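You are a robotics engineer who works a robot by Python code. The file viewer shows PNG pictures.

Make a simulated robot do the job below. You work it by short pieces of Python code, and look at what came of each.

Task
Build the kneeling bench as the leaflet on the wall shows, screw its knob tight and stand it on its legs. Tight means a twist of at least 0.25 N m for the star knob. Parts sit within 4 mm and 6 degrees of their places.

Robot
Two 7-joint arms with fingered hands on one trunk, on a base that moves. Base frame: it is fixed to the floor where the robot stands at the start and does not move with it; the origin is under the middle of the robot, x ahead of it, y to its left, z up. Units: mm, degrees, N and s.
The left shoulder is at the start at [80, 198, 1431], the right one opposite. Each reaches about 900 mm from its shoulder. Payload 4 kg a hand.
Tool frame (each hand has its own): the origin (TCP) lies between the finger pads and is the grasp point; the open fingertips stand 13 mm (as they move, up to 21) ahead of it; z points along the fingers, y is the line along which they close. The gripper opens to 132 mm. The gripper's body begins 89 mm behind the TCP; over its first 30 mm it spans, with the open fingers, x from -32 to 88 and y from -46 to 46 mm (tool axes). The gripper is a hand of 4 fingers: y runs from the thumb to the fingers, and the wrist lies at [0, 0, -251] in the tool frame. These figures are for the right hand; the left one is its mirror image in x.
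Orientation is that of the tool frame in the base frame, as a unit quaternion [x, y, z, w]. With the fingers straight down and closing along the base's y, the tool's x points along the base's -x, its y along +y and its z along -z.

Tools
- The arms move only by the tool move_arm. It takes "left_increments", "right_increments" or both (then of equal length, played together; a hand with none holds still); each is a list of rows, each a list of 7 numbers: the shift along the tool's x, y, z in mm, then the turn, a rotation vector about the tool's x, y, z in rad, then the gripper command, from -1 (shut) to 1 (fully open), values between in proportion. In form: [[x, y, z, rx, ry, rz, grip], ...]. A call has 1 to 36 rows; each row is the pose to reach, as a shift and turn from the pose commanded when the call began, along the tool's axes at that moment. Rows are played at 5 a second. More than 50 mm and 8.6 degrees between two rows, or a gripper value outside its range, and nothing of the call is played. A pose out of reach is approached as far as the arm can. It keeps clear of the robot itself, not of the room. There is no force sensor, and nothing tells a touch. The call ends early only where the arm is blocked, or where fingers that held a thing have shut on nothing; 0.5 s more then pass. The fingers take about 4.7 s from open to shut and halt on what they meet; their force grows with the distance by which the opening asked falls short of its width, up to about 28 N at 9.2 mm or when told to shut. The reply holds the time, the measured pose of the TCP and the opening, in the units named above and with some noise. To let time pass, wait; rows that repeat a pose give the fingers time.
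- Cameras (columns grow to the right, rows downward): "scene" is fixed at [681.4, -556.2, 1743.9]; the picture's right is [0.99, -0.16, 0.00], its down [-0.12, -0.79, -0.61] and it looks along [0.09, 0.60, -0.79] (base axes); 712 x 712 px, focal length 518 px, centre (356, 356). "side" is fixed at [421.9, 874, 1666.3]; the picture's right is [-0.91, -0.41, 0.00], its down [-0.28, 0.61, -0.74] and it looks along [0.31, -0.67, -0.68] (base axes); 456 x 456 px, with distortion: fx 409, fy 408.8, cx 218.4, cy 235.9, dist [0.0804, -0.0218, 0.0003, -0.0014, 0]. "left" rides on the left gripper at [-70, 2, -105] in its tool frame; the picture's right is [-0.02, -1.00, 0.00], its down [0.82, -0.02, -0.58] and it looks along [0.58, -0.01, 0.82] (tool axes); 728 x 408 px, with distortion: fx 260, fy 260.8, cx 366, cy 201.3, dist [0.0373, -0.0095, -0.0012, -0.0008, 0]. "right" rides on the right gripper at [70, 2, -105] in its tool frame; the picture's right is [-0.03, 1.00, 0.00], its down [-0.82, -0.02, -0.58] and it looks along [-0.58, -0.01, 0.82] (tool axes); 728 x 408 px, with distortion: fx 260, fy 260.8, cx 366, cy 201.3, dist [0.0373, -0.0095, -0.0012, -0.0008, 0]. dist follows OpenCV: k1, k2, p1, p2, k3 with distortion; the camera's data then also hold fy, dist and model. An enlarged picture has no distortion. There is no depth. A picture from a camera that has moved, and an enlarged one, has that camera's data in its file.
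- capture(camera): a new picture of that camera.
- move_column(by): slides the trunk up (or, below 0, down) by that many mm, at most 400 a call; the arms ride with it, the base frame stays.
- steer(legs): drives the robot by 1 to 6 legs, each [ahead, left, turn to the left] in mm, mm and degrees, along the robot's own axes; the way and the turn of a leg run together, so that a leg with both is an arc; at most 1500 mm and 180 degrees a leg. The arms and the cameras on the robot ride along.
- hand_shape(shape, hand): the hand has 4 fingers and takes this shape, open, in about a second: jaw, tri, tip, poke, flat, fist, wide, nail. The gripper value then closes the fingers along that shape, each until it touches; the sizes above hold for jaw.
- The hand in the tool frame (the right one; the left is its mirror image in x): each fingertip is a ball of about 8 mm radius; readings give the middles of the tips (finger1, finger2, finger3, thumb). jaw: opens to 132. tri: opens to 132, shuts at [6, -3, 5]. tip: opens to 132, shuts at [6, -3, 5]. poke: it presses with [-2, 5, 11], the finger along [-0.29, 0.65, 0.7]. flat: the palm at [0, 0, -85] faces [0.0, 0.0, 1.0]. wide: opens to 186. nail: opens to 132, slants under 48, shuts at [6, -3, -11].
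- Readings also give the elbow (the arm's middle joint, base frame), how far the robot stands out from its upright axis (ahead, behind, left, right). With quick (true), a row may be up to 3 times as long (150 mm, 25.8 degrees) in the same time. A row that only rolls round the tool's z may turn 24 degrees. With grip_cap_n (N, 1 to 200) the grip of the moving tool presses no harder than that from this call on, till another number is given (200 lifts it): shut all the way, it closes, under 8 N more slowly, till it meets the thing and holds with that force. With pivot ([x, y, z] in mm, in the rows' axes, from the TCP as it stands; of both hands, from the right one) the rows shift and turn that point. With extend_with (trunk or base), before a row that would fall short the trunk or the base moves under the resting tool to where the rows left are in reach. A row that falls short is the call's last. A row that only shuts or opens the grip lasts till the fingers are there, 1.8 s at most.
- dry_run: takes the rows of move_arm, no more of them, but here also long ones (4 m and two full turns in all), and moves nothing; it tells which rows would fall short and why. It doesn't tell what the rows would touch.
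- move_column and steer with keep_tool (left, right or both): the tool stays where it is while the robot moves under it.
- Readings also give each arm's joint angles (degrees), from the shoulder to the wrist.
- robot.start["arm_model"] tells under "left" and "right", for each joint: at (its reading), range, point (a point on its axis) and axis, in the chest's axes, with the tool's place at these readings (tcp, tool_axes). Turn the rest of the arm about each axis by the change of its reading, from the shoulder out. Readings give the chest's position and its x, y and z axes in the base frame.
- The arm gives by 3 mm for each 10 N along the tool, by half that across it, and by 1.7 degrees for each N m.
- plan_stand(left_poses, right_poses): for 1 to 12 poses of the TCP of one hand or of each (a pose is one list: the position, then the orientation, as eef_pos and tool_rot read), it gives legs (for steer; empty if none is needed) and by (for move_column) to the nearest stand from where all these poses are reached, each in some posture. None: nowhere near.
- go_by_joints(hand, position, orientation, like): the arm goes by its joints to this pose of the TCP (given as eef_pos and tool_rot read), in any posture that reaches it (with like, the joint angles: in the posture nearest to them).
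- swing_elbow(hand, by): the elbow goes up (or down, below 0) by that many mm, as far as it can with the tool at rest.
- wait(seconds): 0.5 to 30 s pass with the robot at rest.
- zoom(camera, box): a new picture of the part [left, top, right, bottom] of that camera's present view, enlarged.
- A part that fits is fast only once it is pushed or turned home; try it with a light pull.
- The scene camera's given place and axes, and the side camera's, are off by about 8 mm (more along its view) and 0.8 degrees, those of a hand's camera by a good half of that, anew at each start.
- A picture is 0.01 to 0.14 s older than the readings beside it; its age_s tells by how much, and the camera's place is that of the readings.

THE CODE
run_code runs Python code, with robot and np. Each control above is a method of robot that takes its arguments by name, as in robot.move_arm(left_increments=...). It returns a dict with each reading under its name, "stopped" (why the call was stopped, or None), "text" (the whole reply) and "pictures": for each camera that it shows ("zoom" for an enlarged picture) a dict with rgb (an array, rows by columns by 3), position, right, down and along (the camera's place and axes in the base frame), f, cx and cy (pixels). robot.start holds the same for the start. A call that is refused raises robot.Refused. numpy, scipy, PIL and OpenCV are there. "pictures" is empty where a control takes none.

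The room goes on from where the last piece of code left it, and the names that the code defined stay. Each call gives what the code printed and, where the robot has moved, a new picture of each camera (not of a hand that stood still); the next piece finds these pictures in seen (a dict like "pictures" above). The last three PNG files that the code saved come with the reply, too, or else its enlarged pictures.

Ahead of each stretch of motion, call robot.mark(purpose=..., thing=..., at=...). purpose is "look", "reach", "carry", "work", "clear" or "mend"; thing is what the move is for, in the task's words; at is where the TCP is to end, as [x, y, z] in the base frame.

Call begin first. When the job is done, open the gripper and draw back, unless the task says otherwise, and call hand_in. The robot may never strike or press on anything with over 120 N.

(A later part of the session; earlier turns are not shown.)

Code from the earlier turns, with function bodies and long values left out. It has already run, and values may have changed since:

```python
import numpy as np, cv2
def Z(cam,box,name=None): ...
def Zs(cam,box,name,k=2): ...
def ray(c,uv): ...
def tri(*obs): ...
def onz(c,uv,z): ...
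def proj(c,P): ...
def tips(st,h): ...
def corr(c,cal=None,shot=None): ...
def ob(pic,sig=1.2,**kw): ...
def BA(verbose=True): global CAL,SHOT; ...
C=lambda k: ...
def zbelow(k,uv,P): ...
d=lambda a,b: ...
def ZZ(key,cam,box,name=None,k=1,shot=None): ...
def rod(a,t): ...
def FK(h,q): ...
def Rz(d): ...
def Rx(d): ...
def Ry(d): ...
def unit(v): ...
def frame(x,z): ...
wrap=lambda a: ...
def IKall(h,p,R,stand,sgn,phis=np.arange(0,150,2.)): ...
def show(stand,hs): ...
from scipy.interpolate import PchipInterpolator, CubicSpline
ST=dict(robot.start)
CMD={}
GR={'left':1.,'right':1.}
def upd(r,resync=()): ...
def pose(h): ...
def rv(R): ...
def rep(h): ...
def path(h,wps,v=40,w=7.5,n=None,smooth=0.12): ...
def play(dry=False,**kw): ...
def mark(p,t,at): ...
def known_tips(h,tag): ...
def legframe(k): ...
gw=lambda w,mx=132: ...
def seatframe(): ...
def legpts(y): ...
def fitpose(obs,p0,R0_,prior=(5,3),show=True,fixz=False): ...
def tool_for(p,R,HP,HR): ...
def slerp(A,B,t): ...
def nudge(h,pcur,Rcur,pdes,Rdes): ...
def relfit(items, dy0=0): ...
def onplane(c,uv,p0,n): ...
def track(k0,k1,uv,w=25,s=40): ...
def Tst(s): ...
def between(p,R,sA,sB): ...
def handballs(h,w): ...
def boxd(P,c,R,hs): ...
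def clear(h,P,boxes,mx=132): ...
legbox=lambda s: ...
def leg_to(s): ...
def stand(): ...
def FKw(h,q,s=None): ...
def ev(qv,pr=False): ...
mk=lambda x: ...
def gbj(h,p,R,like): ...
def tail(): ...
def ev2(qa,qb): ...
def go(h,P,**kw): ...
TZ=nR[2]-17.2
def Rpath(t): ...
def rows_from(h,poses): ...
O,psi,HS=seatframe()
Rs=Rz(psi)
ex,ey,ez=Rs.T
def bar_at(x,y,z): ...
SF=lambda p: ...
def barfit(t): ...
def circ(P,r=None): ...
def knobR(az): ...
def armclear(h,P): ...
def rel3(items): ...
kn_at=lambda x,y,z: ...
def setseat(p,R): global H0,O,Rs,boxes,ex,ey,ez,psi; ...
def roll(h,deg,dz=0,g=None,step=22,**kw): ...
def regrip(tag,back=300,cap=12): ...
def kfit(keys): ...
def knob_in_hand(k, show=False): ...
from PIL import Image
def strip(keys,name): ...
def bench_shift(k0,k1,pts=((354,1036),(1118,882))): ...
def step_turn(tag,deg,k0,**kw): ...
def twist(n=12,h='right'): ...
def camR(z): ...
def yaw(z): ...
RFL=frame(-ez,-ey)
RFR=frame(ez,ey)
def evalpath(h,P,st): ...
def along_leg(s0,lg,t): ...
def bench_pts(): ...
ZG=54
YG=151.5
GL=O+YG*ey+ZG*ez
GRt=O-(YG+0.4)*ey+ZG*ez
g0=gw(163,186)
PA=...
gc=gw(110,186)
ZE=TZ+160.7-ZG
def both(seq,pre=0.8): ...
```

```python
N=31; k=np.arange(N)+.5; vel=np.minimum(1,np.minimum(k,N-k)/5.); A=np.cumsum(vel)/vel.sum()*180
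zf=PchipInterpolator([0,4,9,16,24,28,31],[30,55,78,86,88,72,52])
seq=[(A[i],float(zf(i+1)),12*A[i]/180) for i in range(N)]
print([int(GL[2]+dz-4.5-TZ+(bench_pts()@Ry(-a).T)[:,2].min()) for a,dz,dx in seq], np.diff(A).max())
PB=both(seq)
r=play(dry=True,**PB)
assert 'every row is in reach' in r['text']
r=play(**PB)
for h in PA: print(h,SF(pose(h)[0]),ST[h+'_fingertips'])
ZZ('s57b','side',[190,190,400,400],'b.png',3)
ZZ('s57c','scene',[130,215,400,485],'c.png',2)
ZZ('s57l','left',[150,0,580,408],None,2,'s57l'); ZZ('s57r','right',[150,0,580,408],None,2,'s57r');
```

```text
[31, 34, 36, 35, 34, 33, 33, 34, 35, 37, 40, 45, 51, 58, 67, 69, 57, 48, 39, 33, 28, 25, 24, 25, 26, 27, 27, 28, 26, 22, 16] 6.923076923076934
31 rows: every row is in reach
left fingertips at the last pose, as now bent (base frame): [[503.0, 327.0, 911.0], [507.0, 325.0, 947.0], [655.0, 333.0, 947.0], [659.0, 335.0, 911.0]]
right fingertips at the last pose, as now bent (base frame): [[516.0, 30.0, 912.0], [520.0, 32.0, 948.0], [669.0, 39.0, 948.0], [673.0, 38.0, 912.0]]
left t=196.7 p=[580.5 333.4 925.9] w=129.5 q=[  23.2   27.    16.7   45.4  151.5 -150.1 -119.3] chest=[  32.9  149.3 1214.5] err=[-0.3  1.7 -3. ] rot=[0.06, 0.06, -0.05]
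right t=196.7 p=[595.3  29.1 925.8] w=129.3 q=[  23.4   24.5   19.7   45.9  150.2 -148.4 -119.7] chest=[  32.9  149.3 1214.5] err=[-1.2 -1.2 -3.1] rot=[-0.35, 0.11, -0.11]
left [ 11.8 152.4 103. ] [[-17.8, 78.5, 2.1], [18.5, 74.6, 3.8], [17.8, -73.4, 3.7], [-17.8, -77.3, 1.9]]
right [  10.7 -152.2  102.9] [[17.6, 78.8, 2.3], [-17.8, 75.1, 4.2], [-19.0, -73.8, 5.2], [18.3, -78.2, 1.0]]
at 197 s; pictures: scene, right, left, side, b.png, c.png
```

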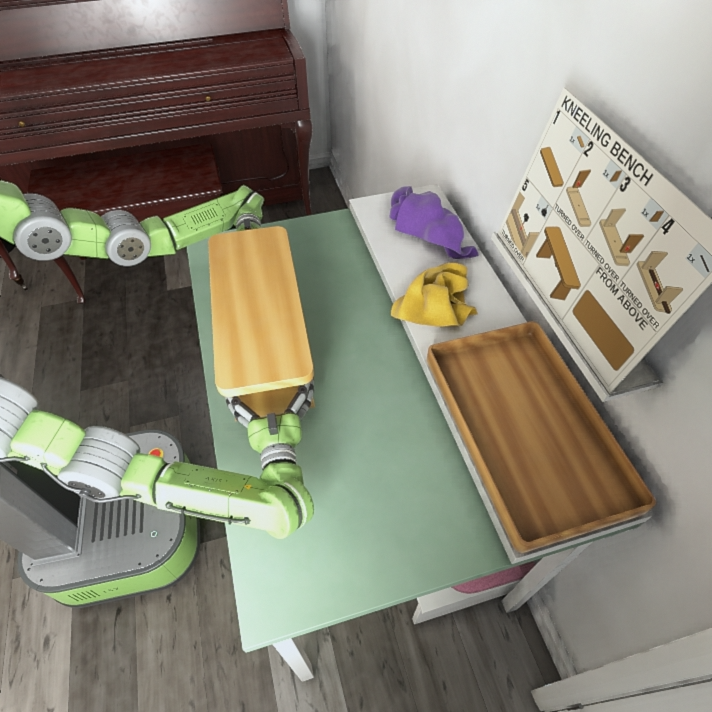

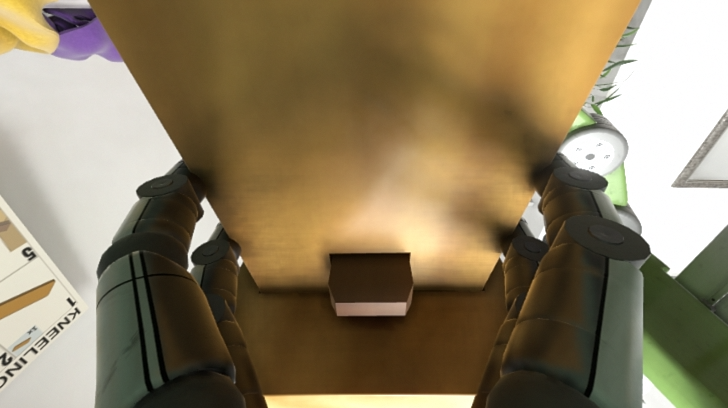

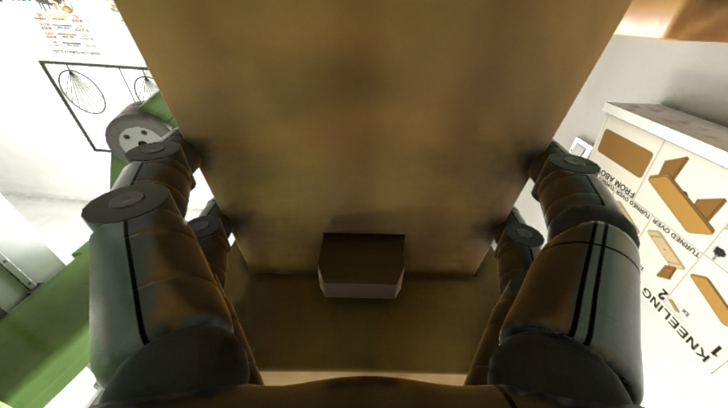

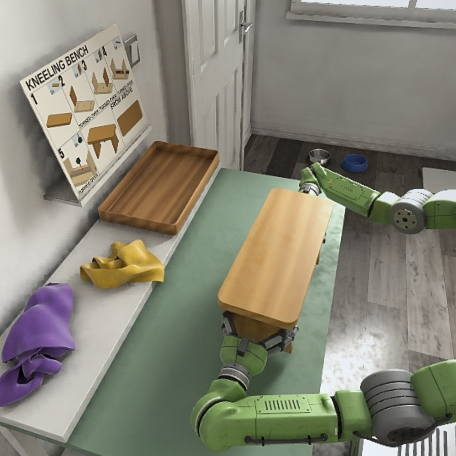

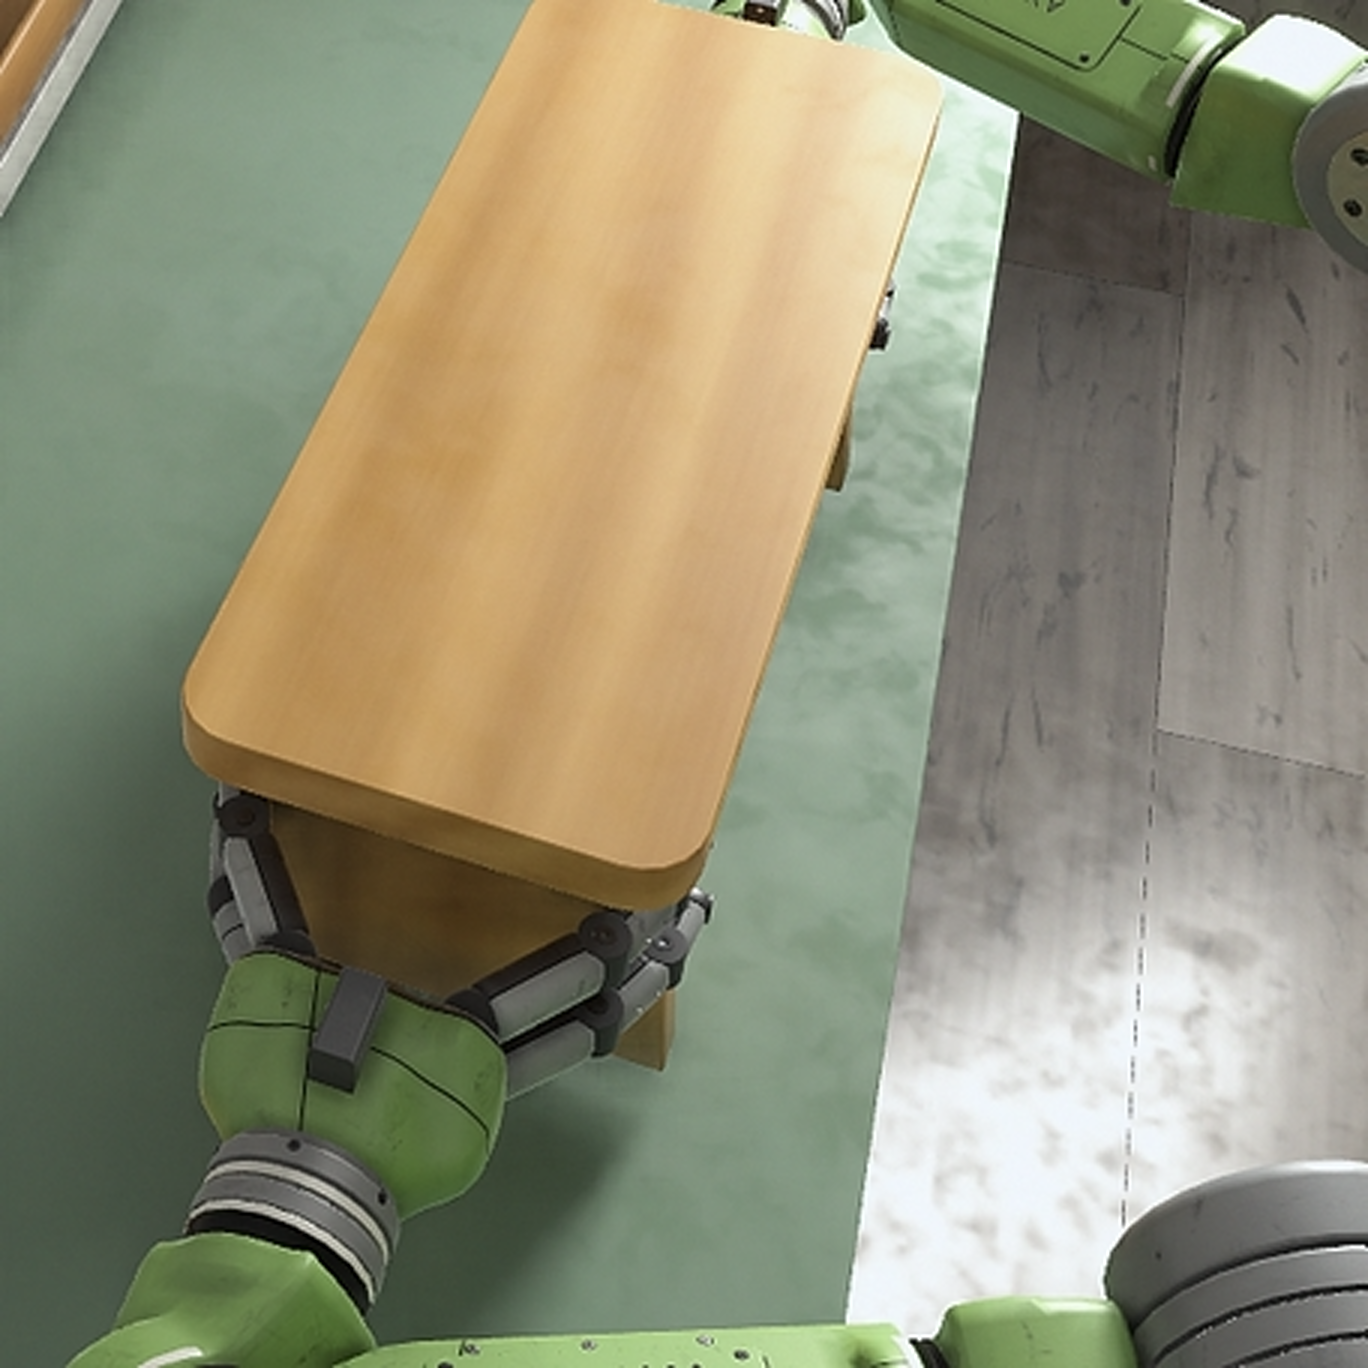

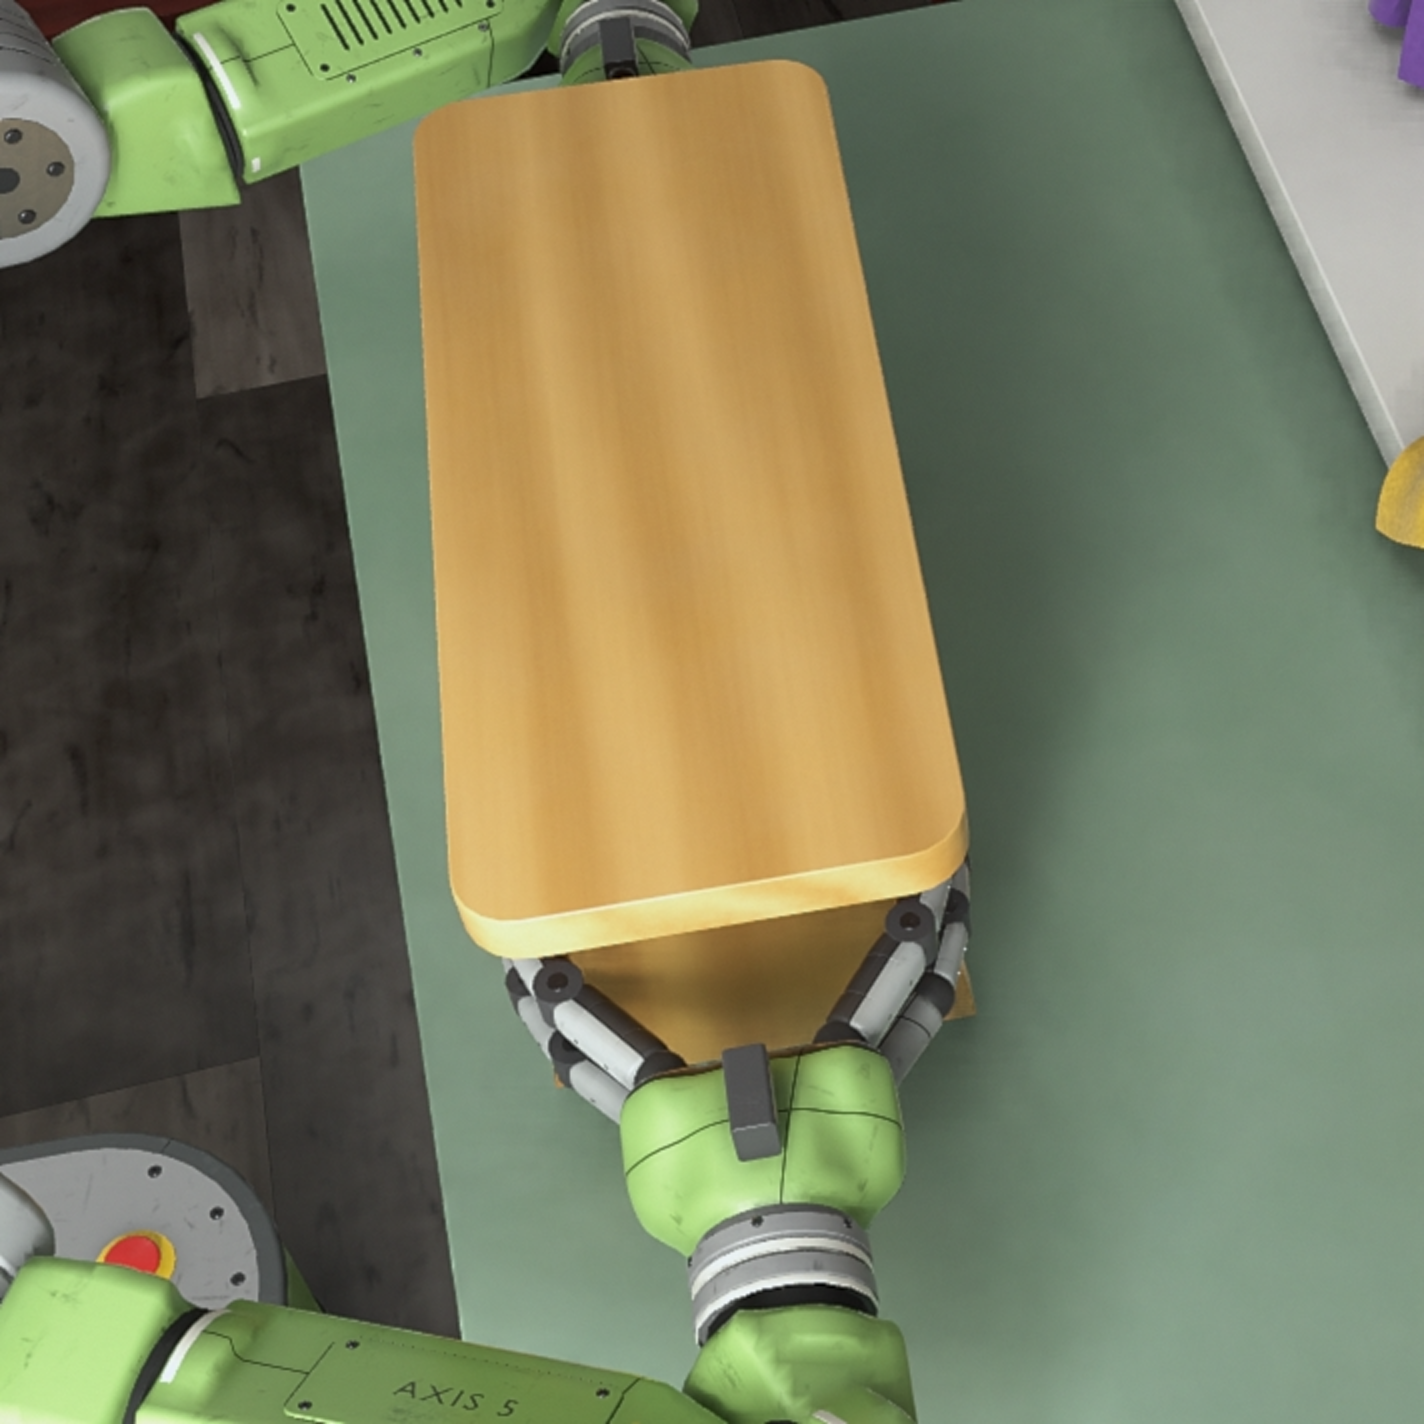

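```python
dzE=ZE-GL[2]; print(dzE)
r=play(**both([(180,z,12) for z in (49,44,39.5,36,34,32.3,dzE-0.3)],pre=0.4))
for h in PA: print(h,pose(h)[0][2]-ZE,ST[h+'_fingertips'])
ZZ('s58b','side',[190,190,400,400],'b.png',3)
ZZ('s58c','scene',[130,215,400,485],'c.png',2)
```

```text
31.263623876778297
left t=198.4 p=[580.6 332.6 907. ] w=129.4 q=[  23.1   29.2   13.8   42.4  149.7 -150.  -123.5] chest=[  30.7  149.9 1213.3] err=[-0.2  0.5 -0.8] rot=[0.17, -0.05, -0.05]
right t=198.4 p=[595.   29.  905.4] w=129.3 q=[  23.4   26.2   16.7   43.4  148.4 -148.  -124.2] chest=[  30.7  149.9 1213.3] err=[-1.5 -0.9 -2.4] rot=[-0.23, -0.01, -0.34]
left -1.1380194766086333 [[-17.8, 78.5, 2.1], [18.5, 74.6, 3.8], [18.3, -72.8, 4.9], [-18.4, -77.0, 3.1]]
right -2.738019476608656 [[17.6, 78.8, 2.3], [-17.8, 75.1, 4.2], [-18.4, -72.8, 4.3], [18.3, -78.2, 1.0]]
at 198 s; pictures: scene, right, left, side, b.png, c.png
```

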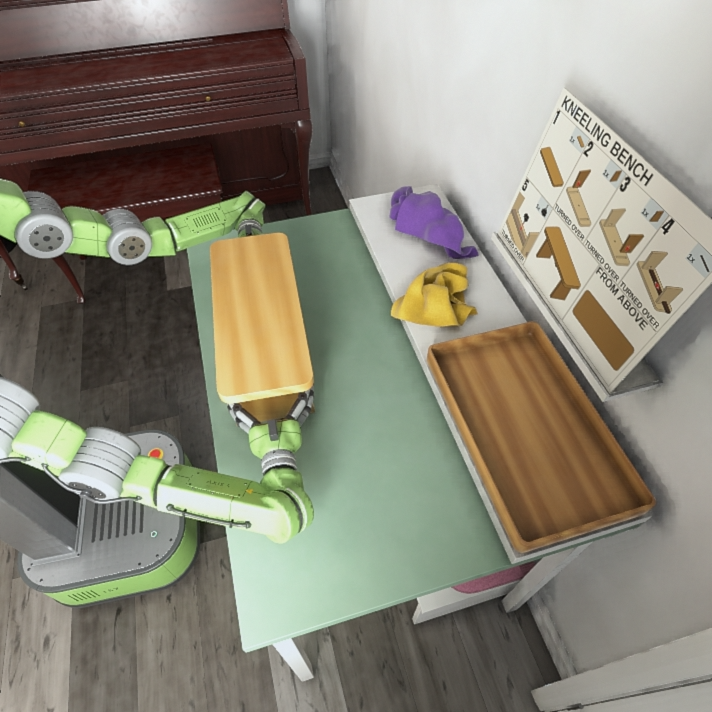

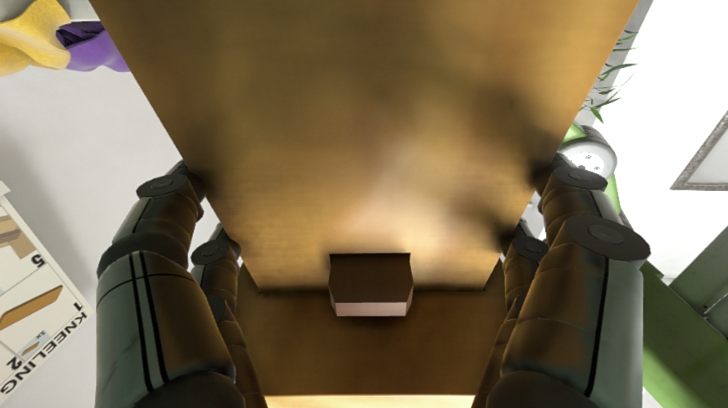

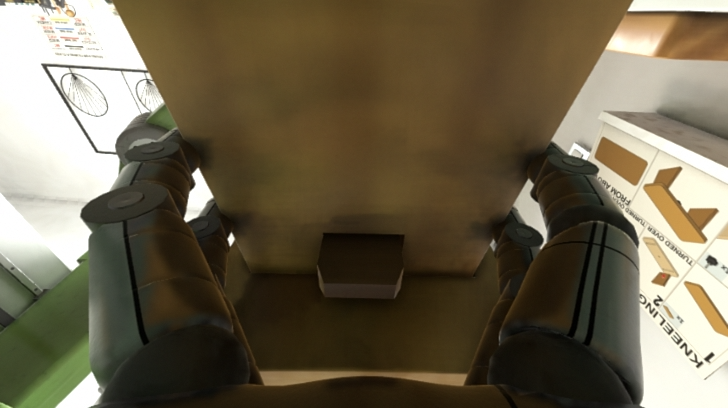

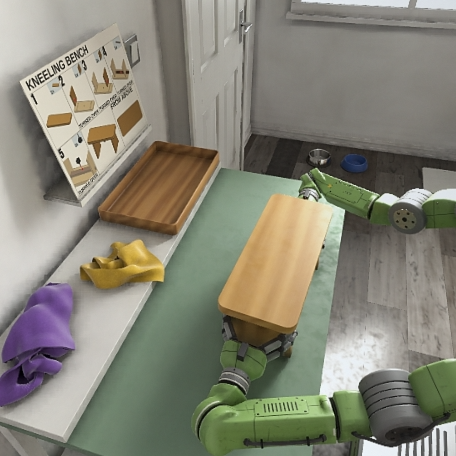

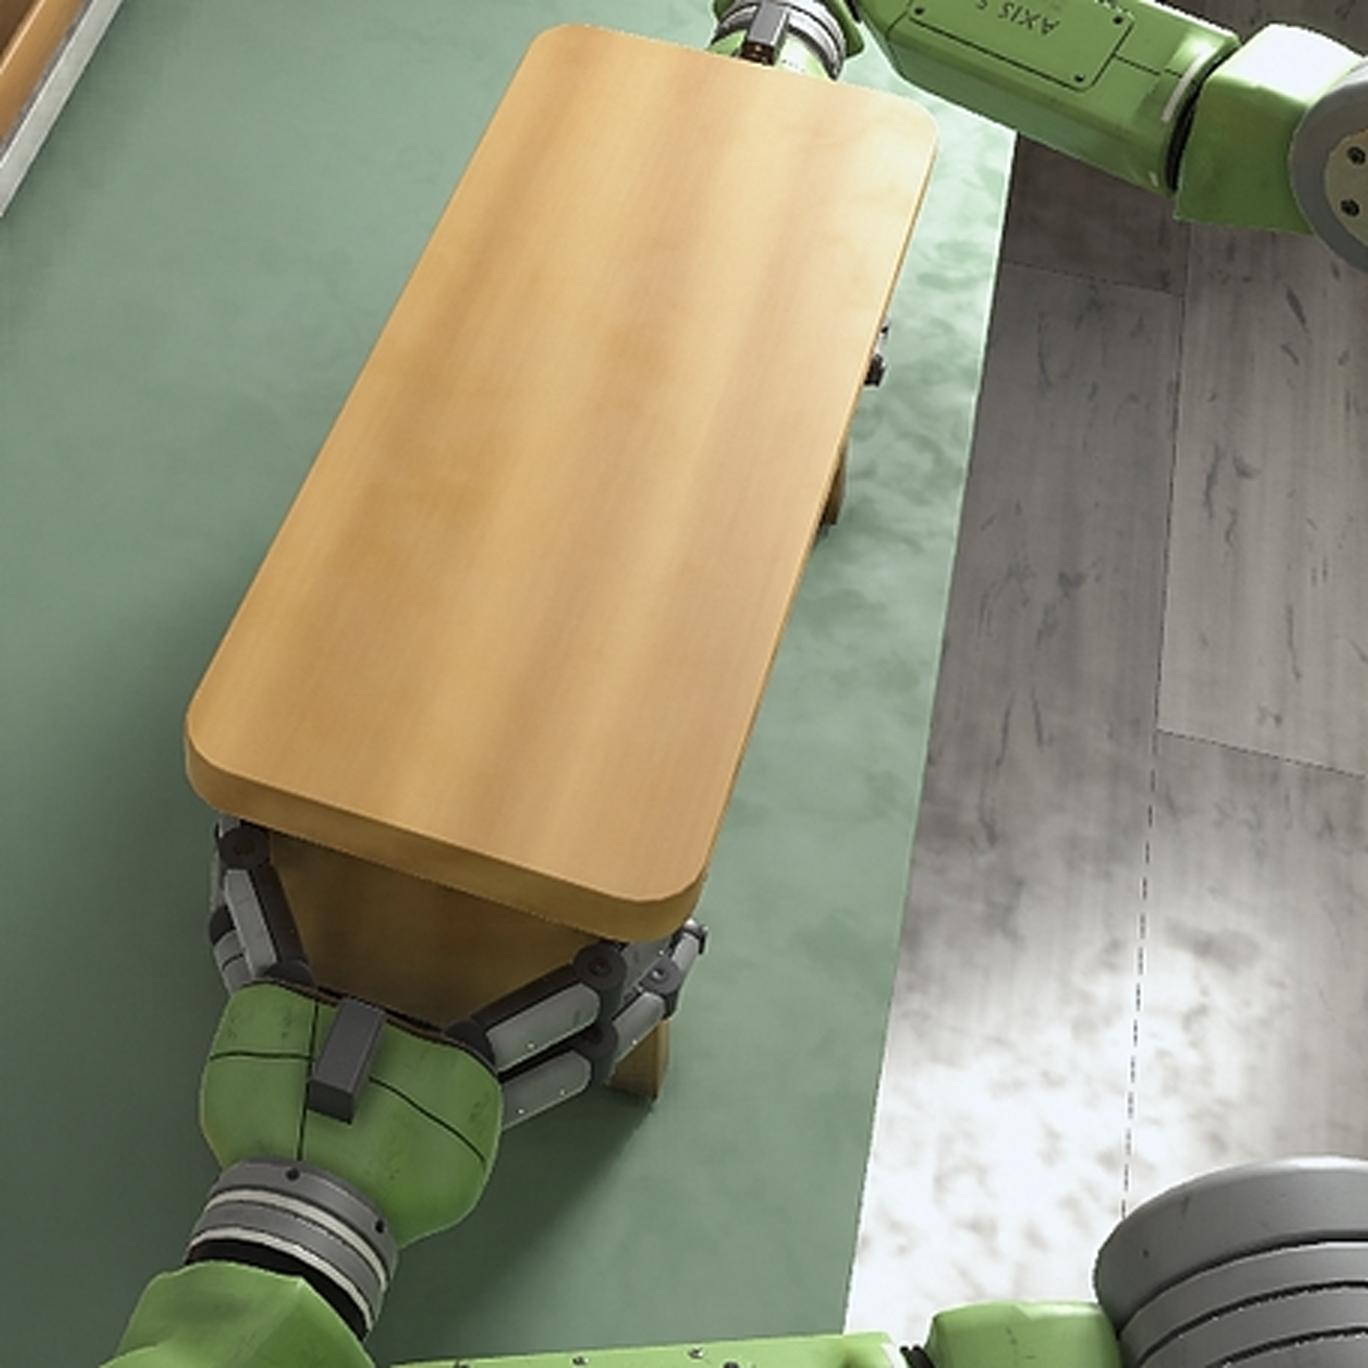

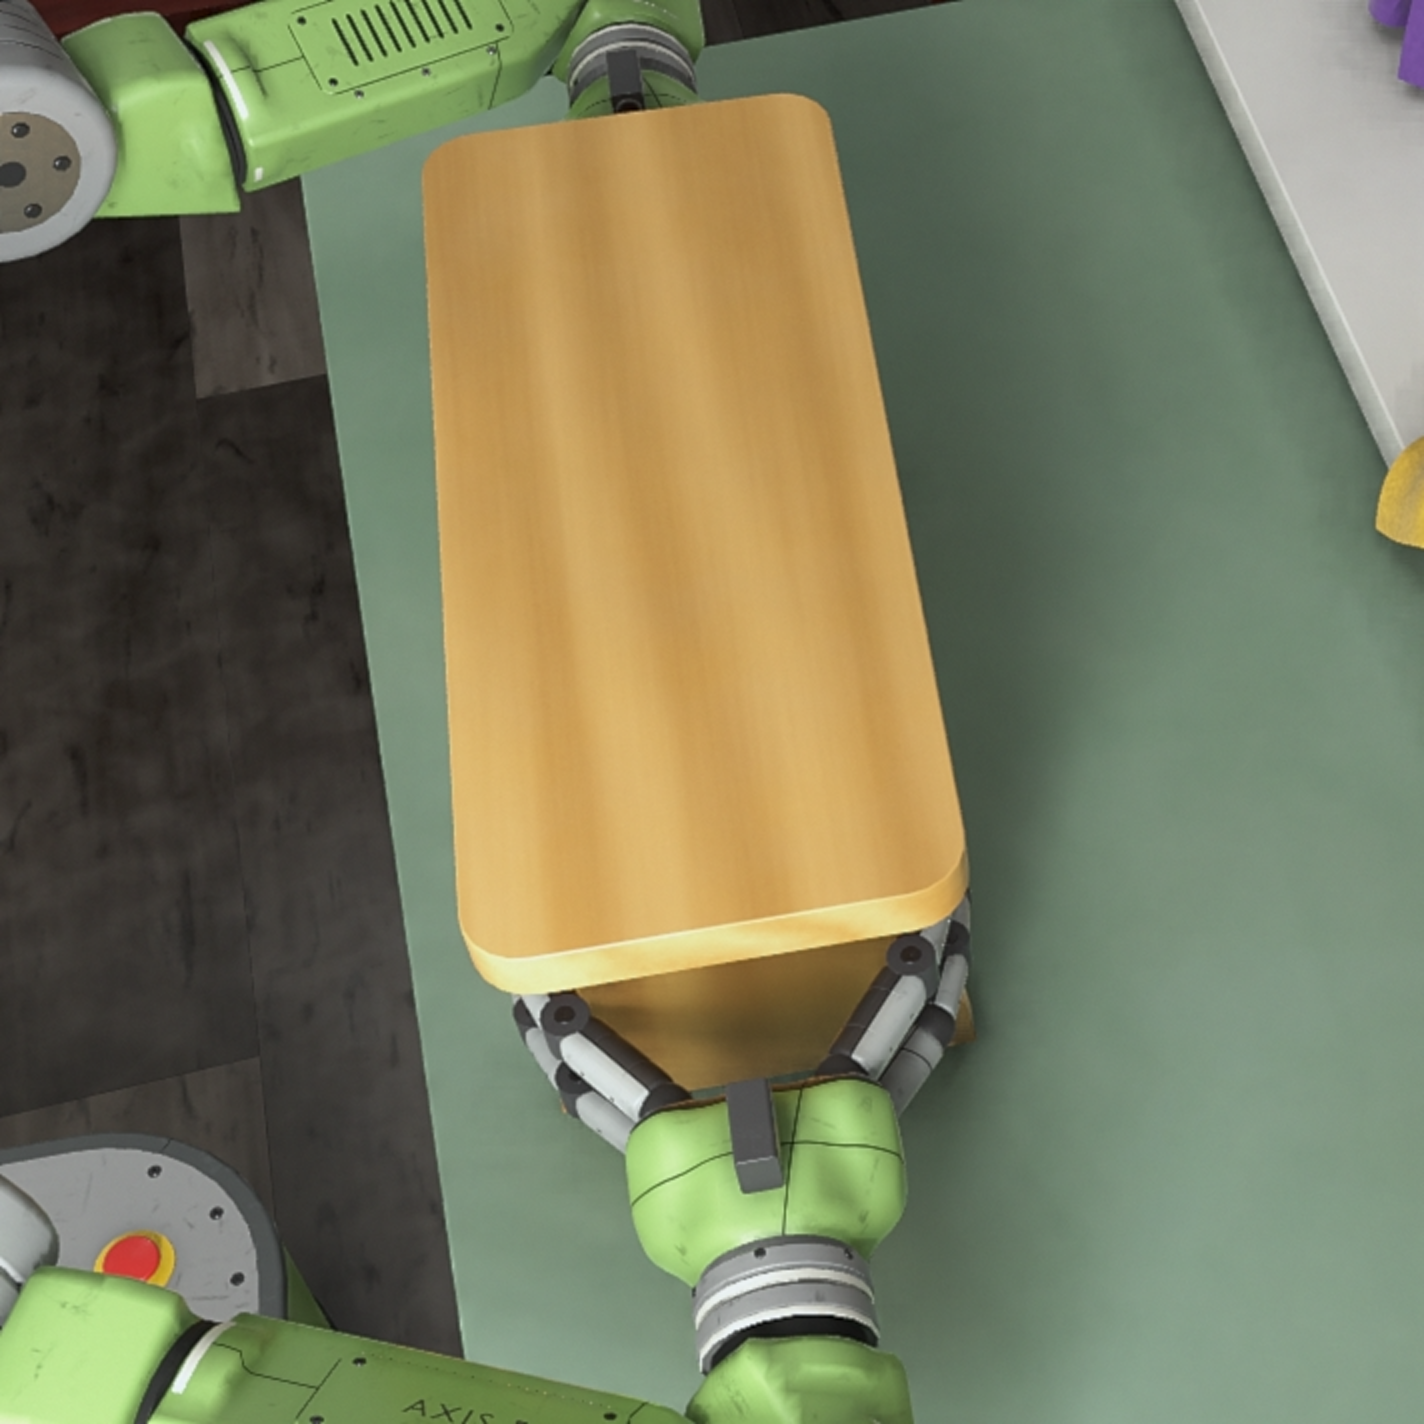

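```python
OB=O+12*ex; OB[2]=TZ
boxes2=[(OB+s*HS*ey+80*ez,Rs,np.array([73,8.7,81])) for s in (1,-1)]+[(OB+171.4*ez,Rs,np.array([85,210,10.7])),(OB+139.4*ez,Rs,np.array([20,185,8]))]
go_=gw(165,186); PC={}
for h,s in (('left',1),('right',-1)):
    gs=GR[h]; GR[h]=go_; Rc=CMD[h][1]; z0=CMD[h][0][2]-TZ
    PC[h]=path(h,[(OB+s*185*ey+(z0+3)*ez,Rc,gw(172,186),12),(OB-25*ex+s*235*ey+(z0+8)*ez,Rz(s*9)@Rc,gw(172,186),22),(OB-150*ex+s*290*ey+(z0+35)*ez,Rz(s*35)@Rc,gw(172,186),30)],n=14); GR[h]=gs
    print(h,clear(h,PC[h],boxes2,186),[len(IKall(h,p,R,stand(),-1)) for p,R,g in PC[h]],PC[h][-1][1][:,2])
    o=IKall(h,PC[h][-1][0],PC[h][-1][1],stand(),-1); print(o[0].round(0),o[-1].round(0),FKw(h,o[-1])[2][3].round(0))
r=play(dry=True,**PC)
assert 'every row is in reach' in r['text']
assert min(min(clear(h,PC[h],boxes2,186)) for h in PC)>=3
mark('clear','kneeling bench',PC['right'][-1][0])
r=play(left=[CMD['left']+(go_,)],right=[CMD['right']+(go_,)])
assert ST['left_gripper_width']>155 and ST['right_gripper_width']>155
r=play(**PC)
ZZ('s59b','side',[190,190,400,400],'b.png',3)
ZZ('s59c','scene',[130,215,400,485],'c.png',2)
```

```text
left [7, 9, 16, 20, 20, 26, 34, 43, 56, 73, 93, 117, 125, 128] [7, 8, 8, 7, 7, 8, 9, 10, 11, 13, 14, 14, 13, 13] [ 0.6 -0.8  0. ]
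[  57.  -37.   93.   26.  146. -147. -129.] [  57.   -4.   14.   96.  155. -145. -105.] [120. 397. 893.]
right [7, 9, 15, 20, 20, 26, 34, 43, 56, 73, 93, 117, 125, 128] [8, 7, 8, 8, 7, 9, 9, 10, 11, 13, 14, 14, 13, 13] [ 0.5  0.8 -0. ]
[  58.  -38.   93.   27.  146. -147. -129.] [  58.   -5.   15.   96.  155. -146. -104.] [145. -82. 893.]
14 rows: every row is in reach
left fingertips at the last pose, as now bent (base frame): [[363.0, 413.0, 924.0], [367.0, 414.0, 960.0], [484.0, 505.0, 961.0], [486.0, 509.0, 925.0]]
right fingertips at the last pose, as now bent (base frame): [[387.0, -71.0, 926.0], [391.0, -71.0, 962.0], [517.0, -150.0, 962.0], [520.0, -154.0, 926.0]]
left t=200.1 p=[580.3 332.7 908.8] w=166.9 q=[  23.    29.1   13.8   42.7  149.2 -149.1 -124.1] chest=[  29.   150.3 1214.7] err=[-0.5  0.6  1. ] rot=[-0.05, -0.17, 0.06]
right t=200.1 p=[594.8  31.1 910.3] w=166.6 q=[  23.1   26.4   16.7   43.3  148.5 -147.9 -124. ] chest=[  29.   150.3 1214.7] err=[-1.7  1.2  2.5] rot=[0.0, -0.0, 0.12]
left t=203.4 p=[424.4 463.2 943.9] w=170.5 q=[  57.7  -14.1   33.6   84.6  154.7 -146.5 -105.8] chest=[  28.   149.9 1214.7] err=[0.6 0.2 1.1] rot=[0.04, 0.07, 0.38]
right t=203.4 p=[ 452.6 -114.   943.3] w=171.7 q=[  58.1  -16.4   36.1   84.2  154.5 -146.4 -106.5] chest=[  28.   149.9 1214.7] err=[-1.3  2.2  0.5] rot=[-0.1, -0.15, -0.32]
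at 203 s; pictures: scene, right, left, side, b.png, c.png
```

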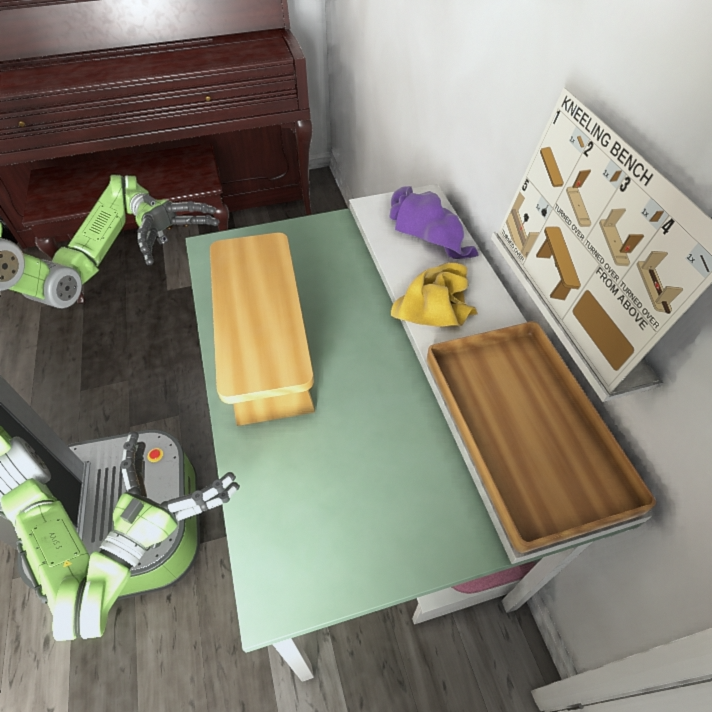

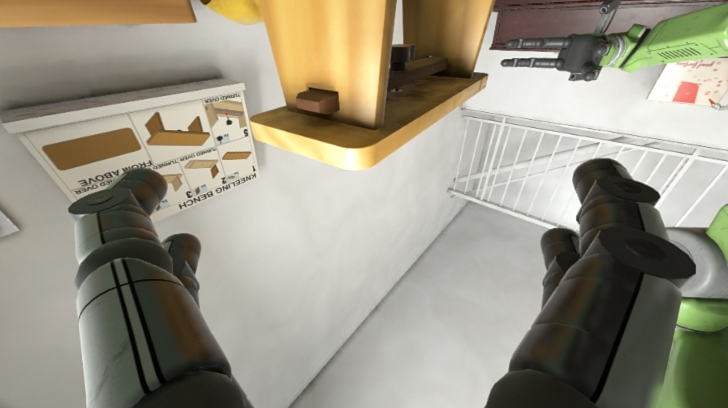

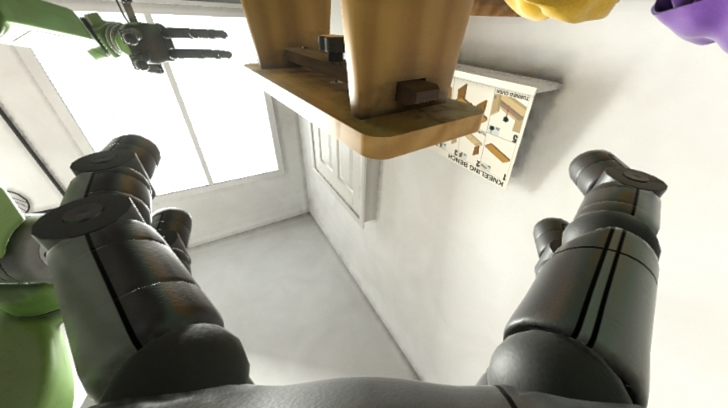

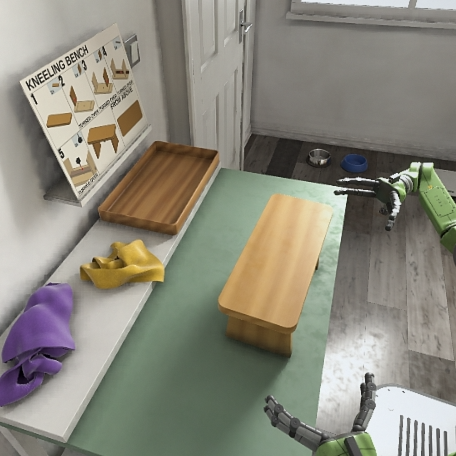

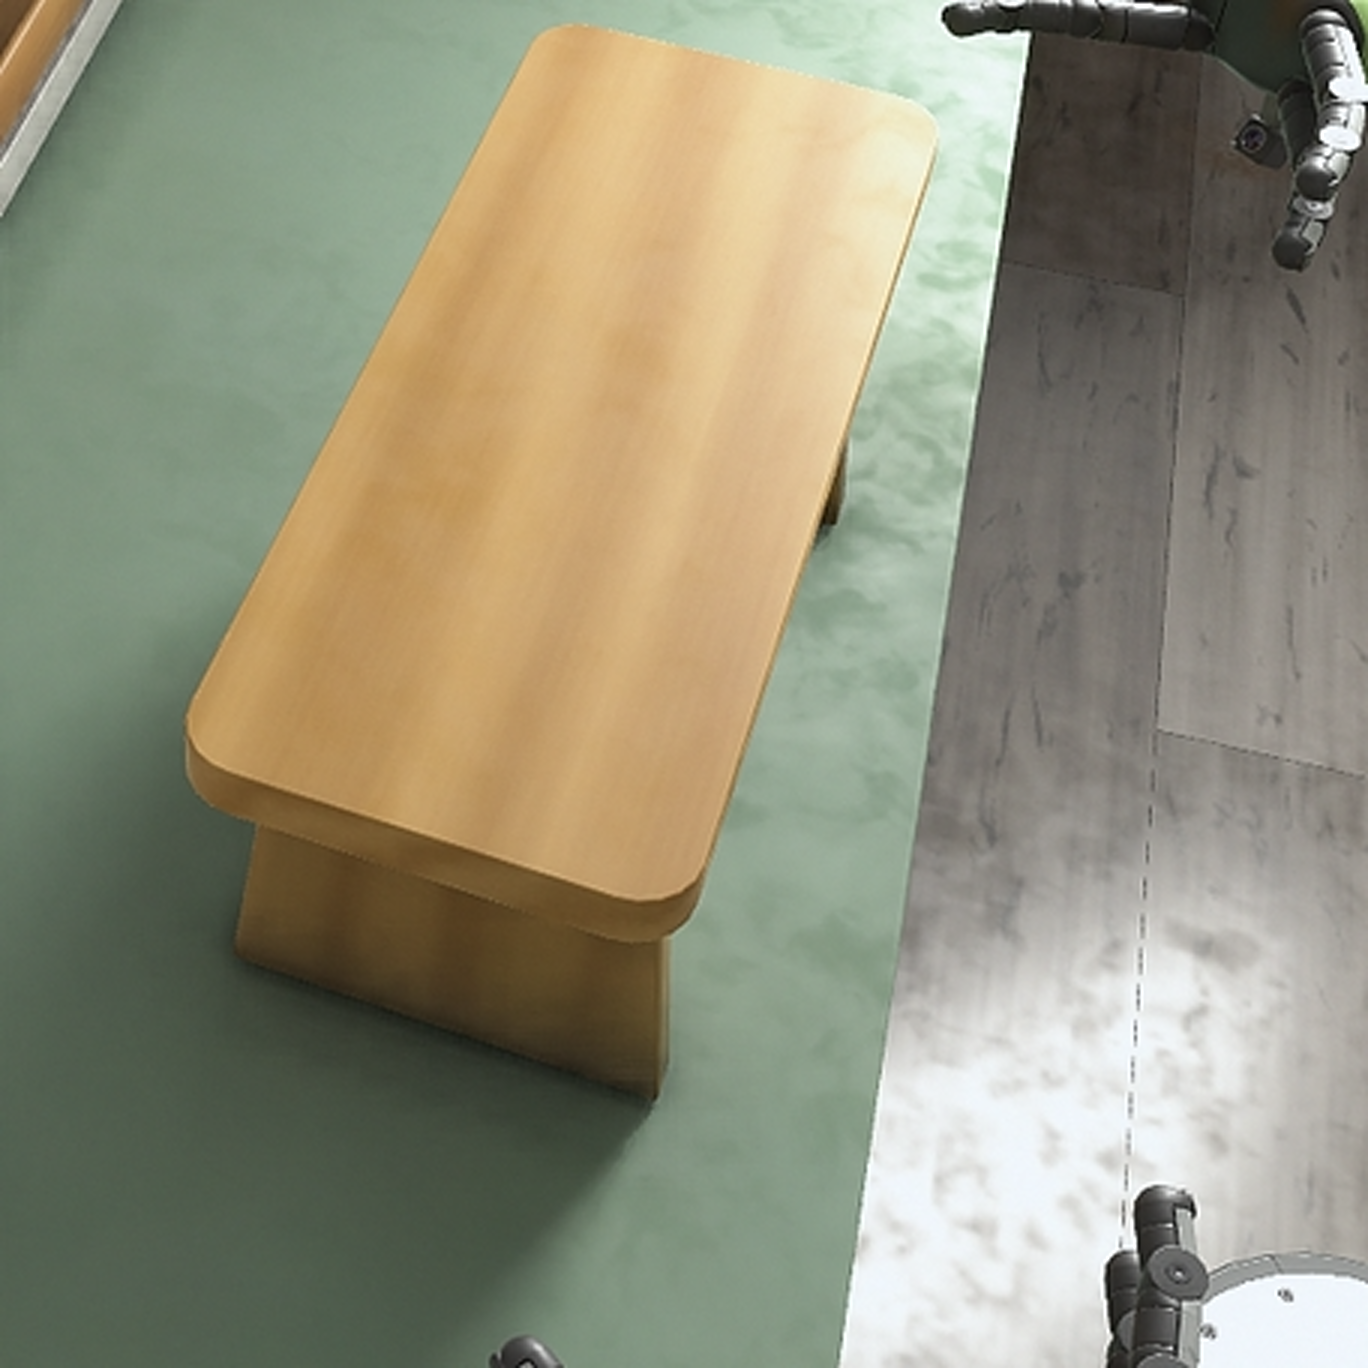

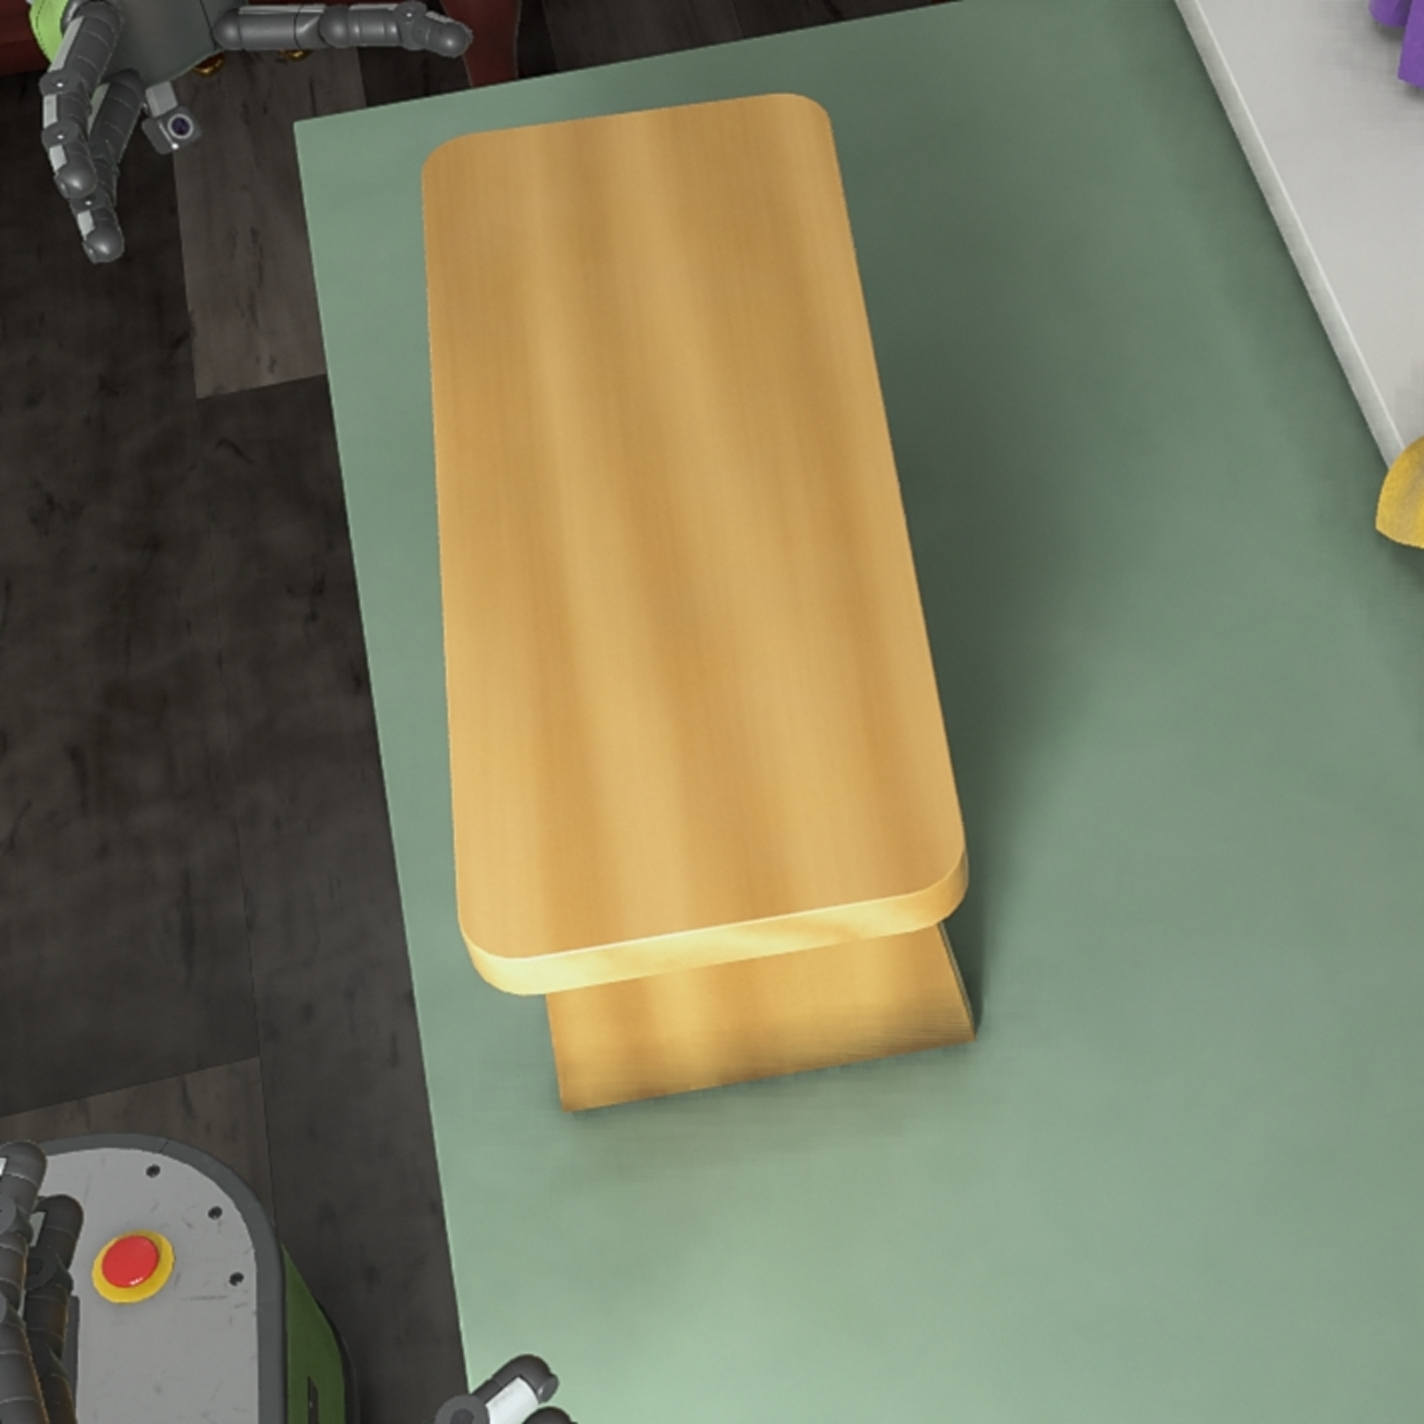

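```python
for k,cam,box,n in (('s60r','right',[240,10,500,156],'a.png'),('s60l','left',[235,10,495,156],'b.png')):
    z=ZZ(k,cam,box,None,2,k); Image.fromarray((255*(z['rgb'][::-1,::-1]/255.)**0.65).astype(np.uint8)).save(n)
Image.fromarray(np.concatenate([robot.start['pictures']['scene']['rgb'],robot.capture(camera='scene')['pictures']['scene']['rgb']],1)).save('c.png')
```

```text
at 203 s; pictures: a.png, b.png, c.png
```

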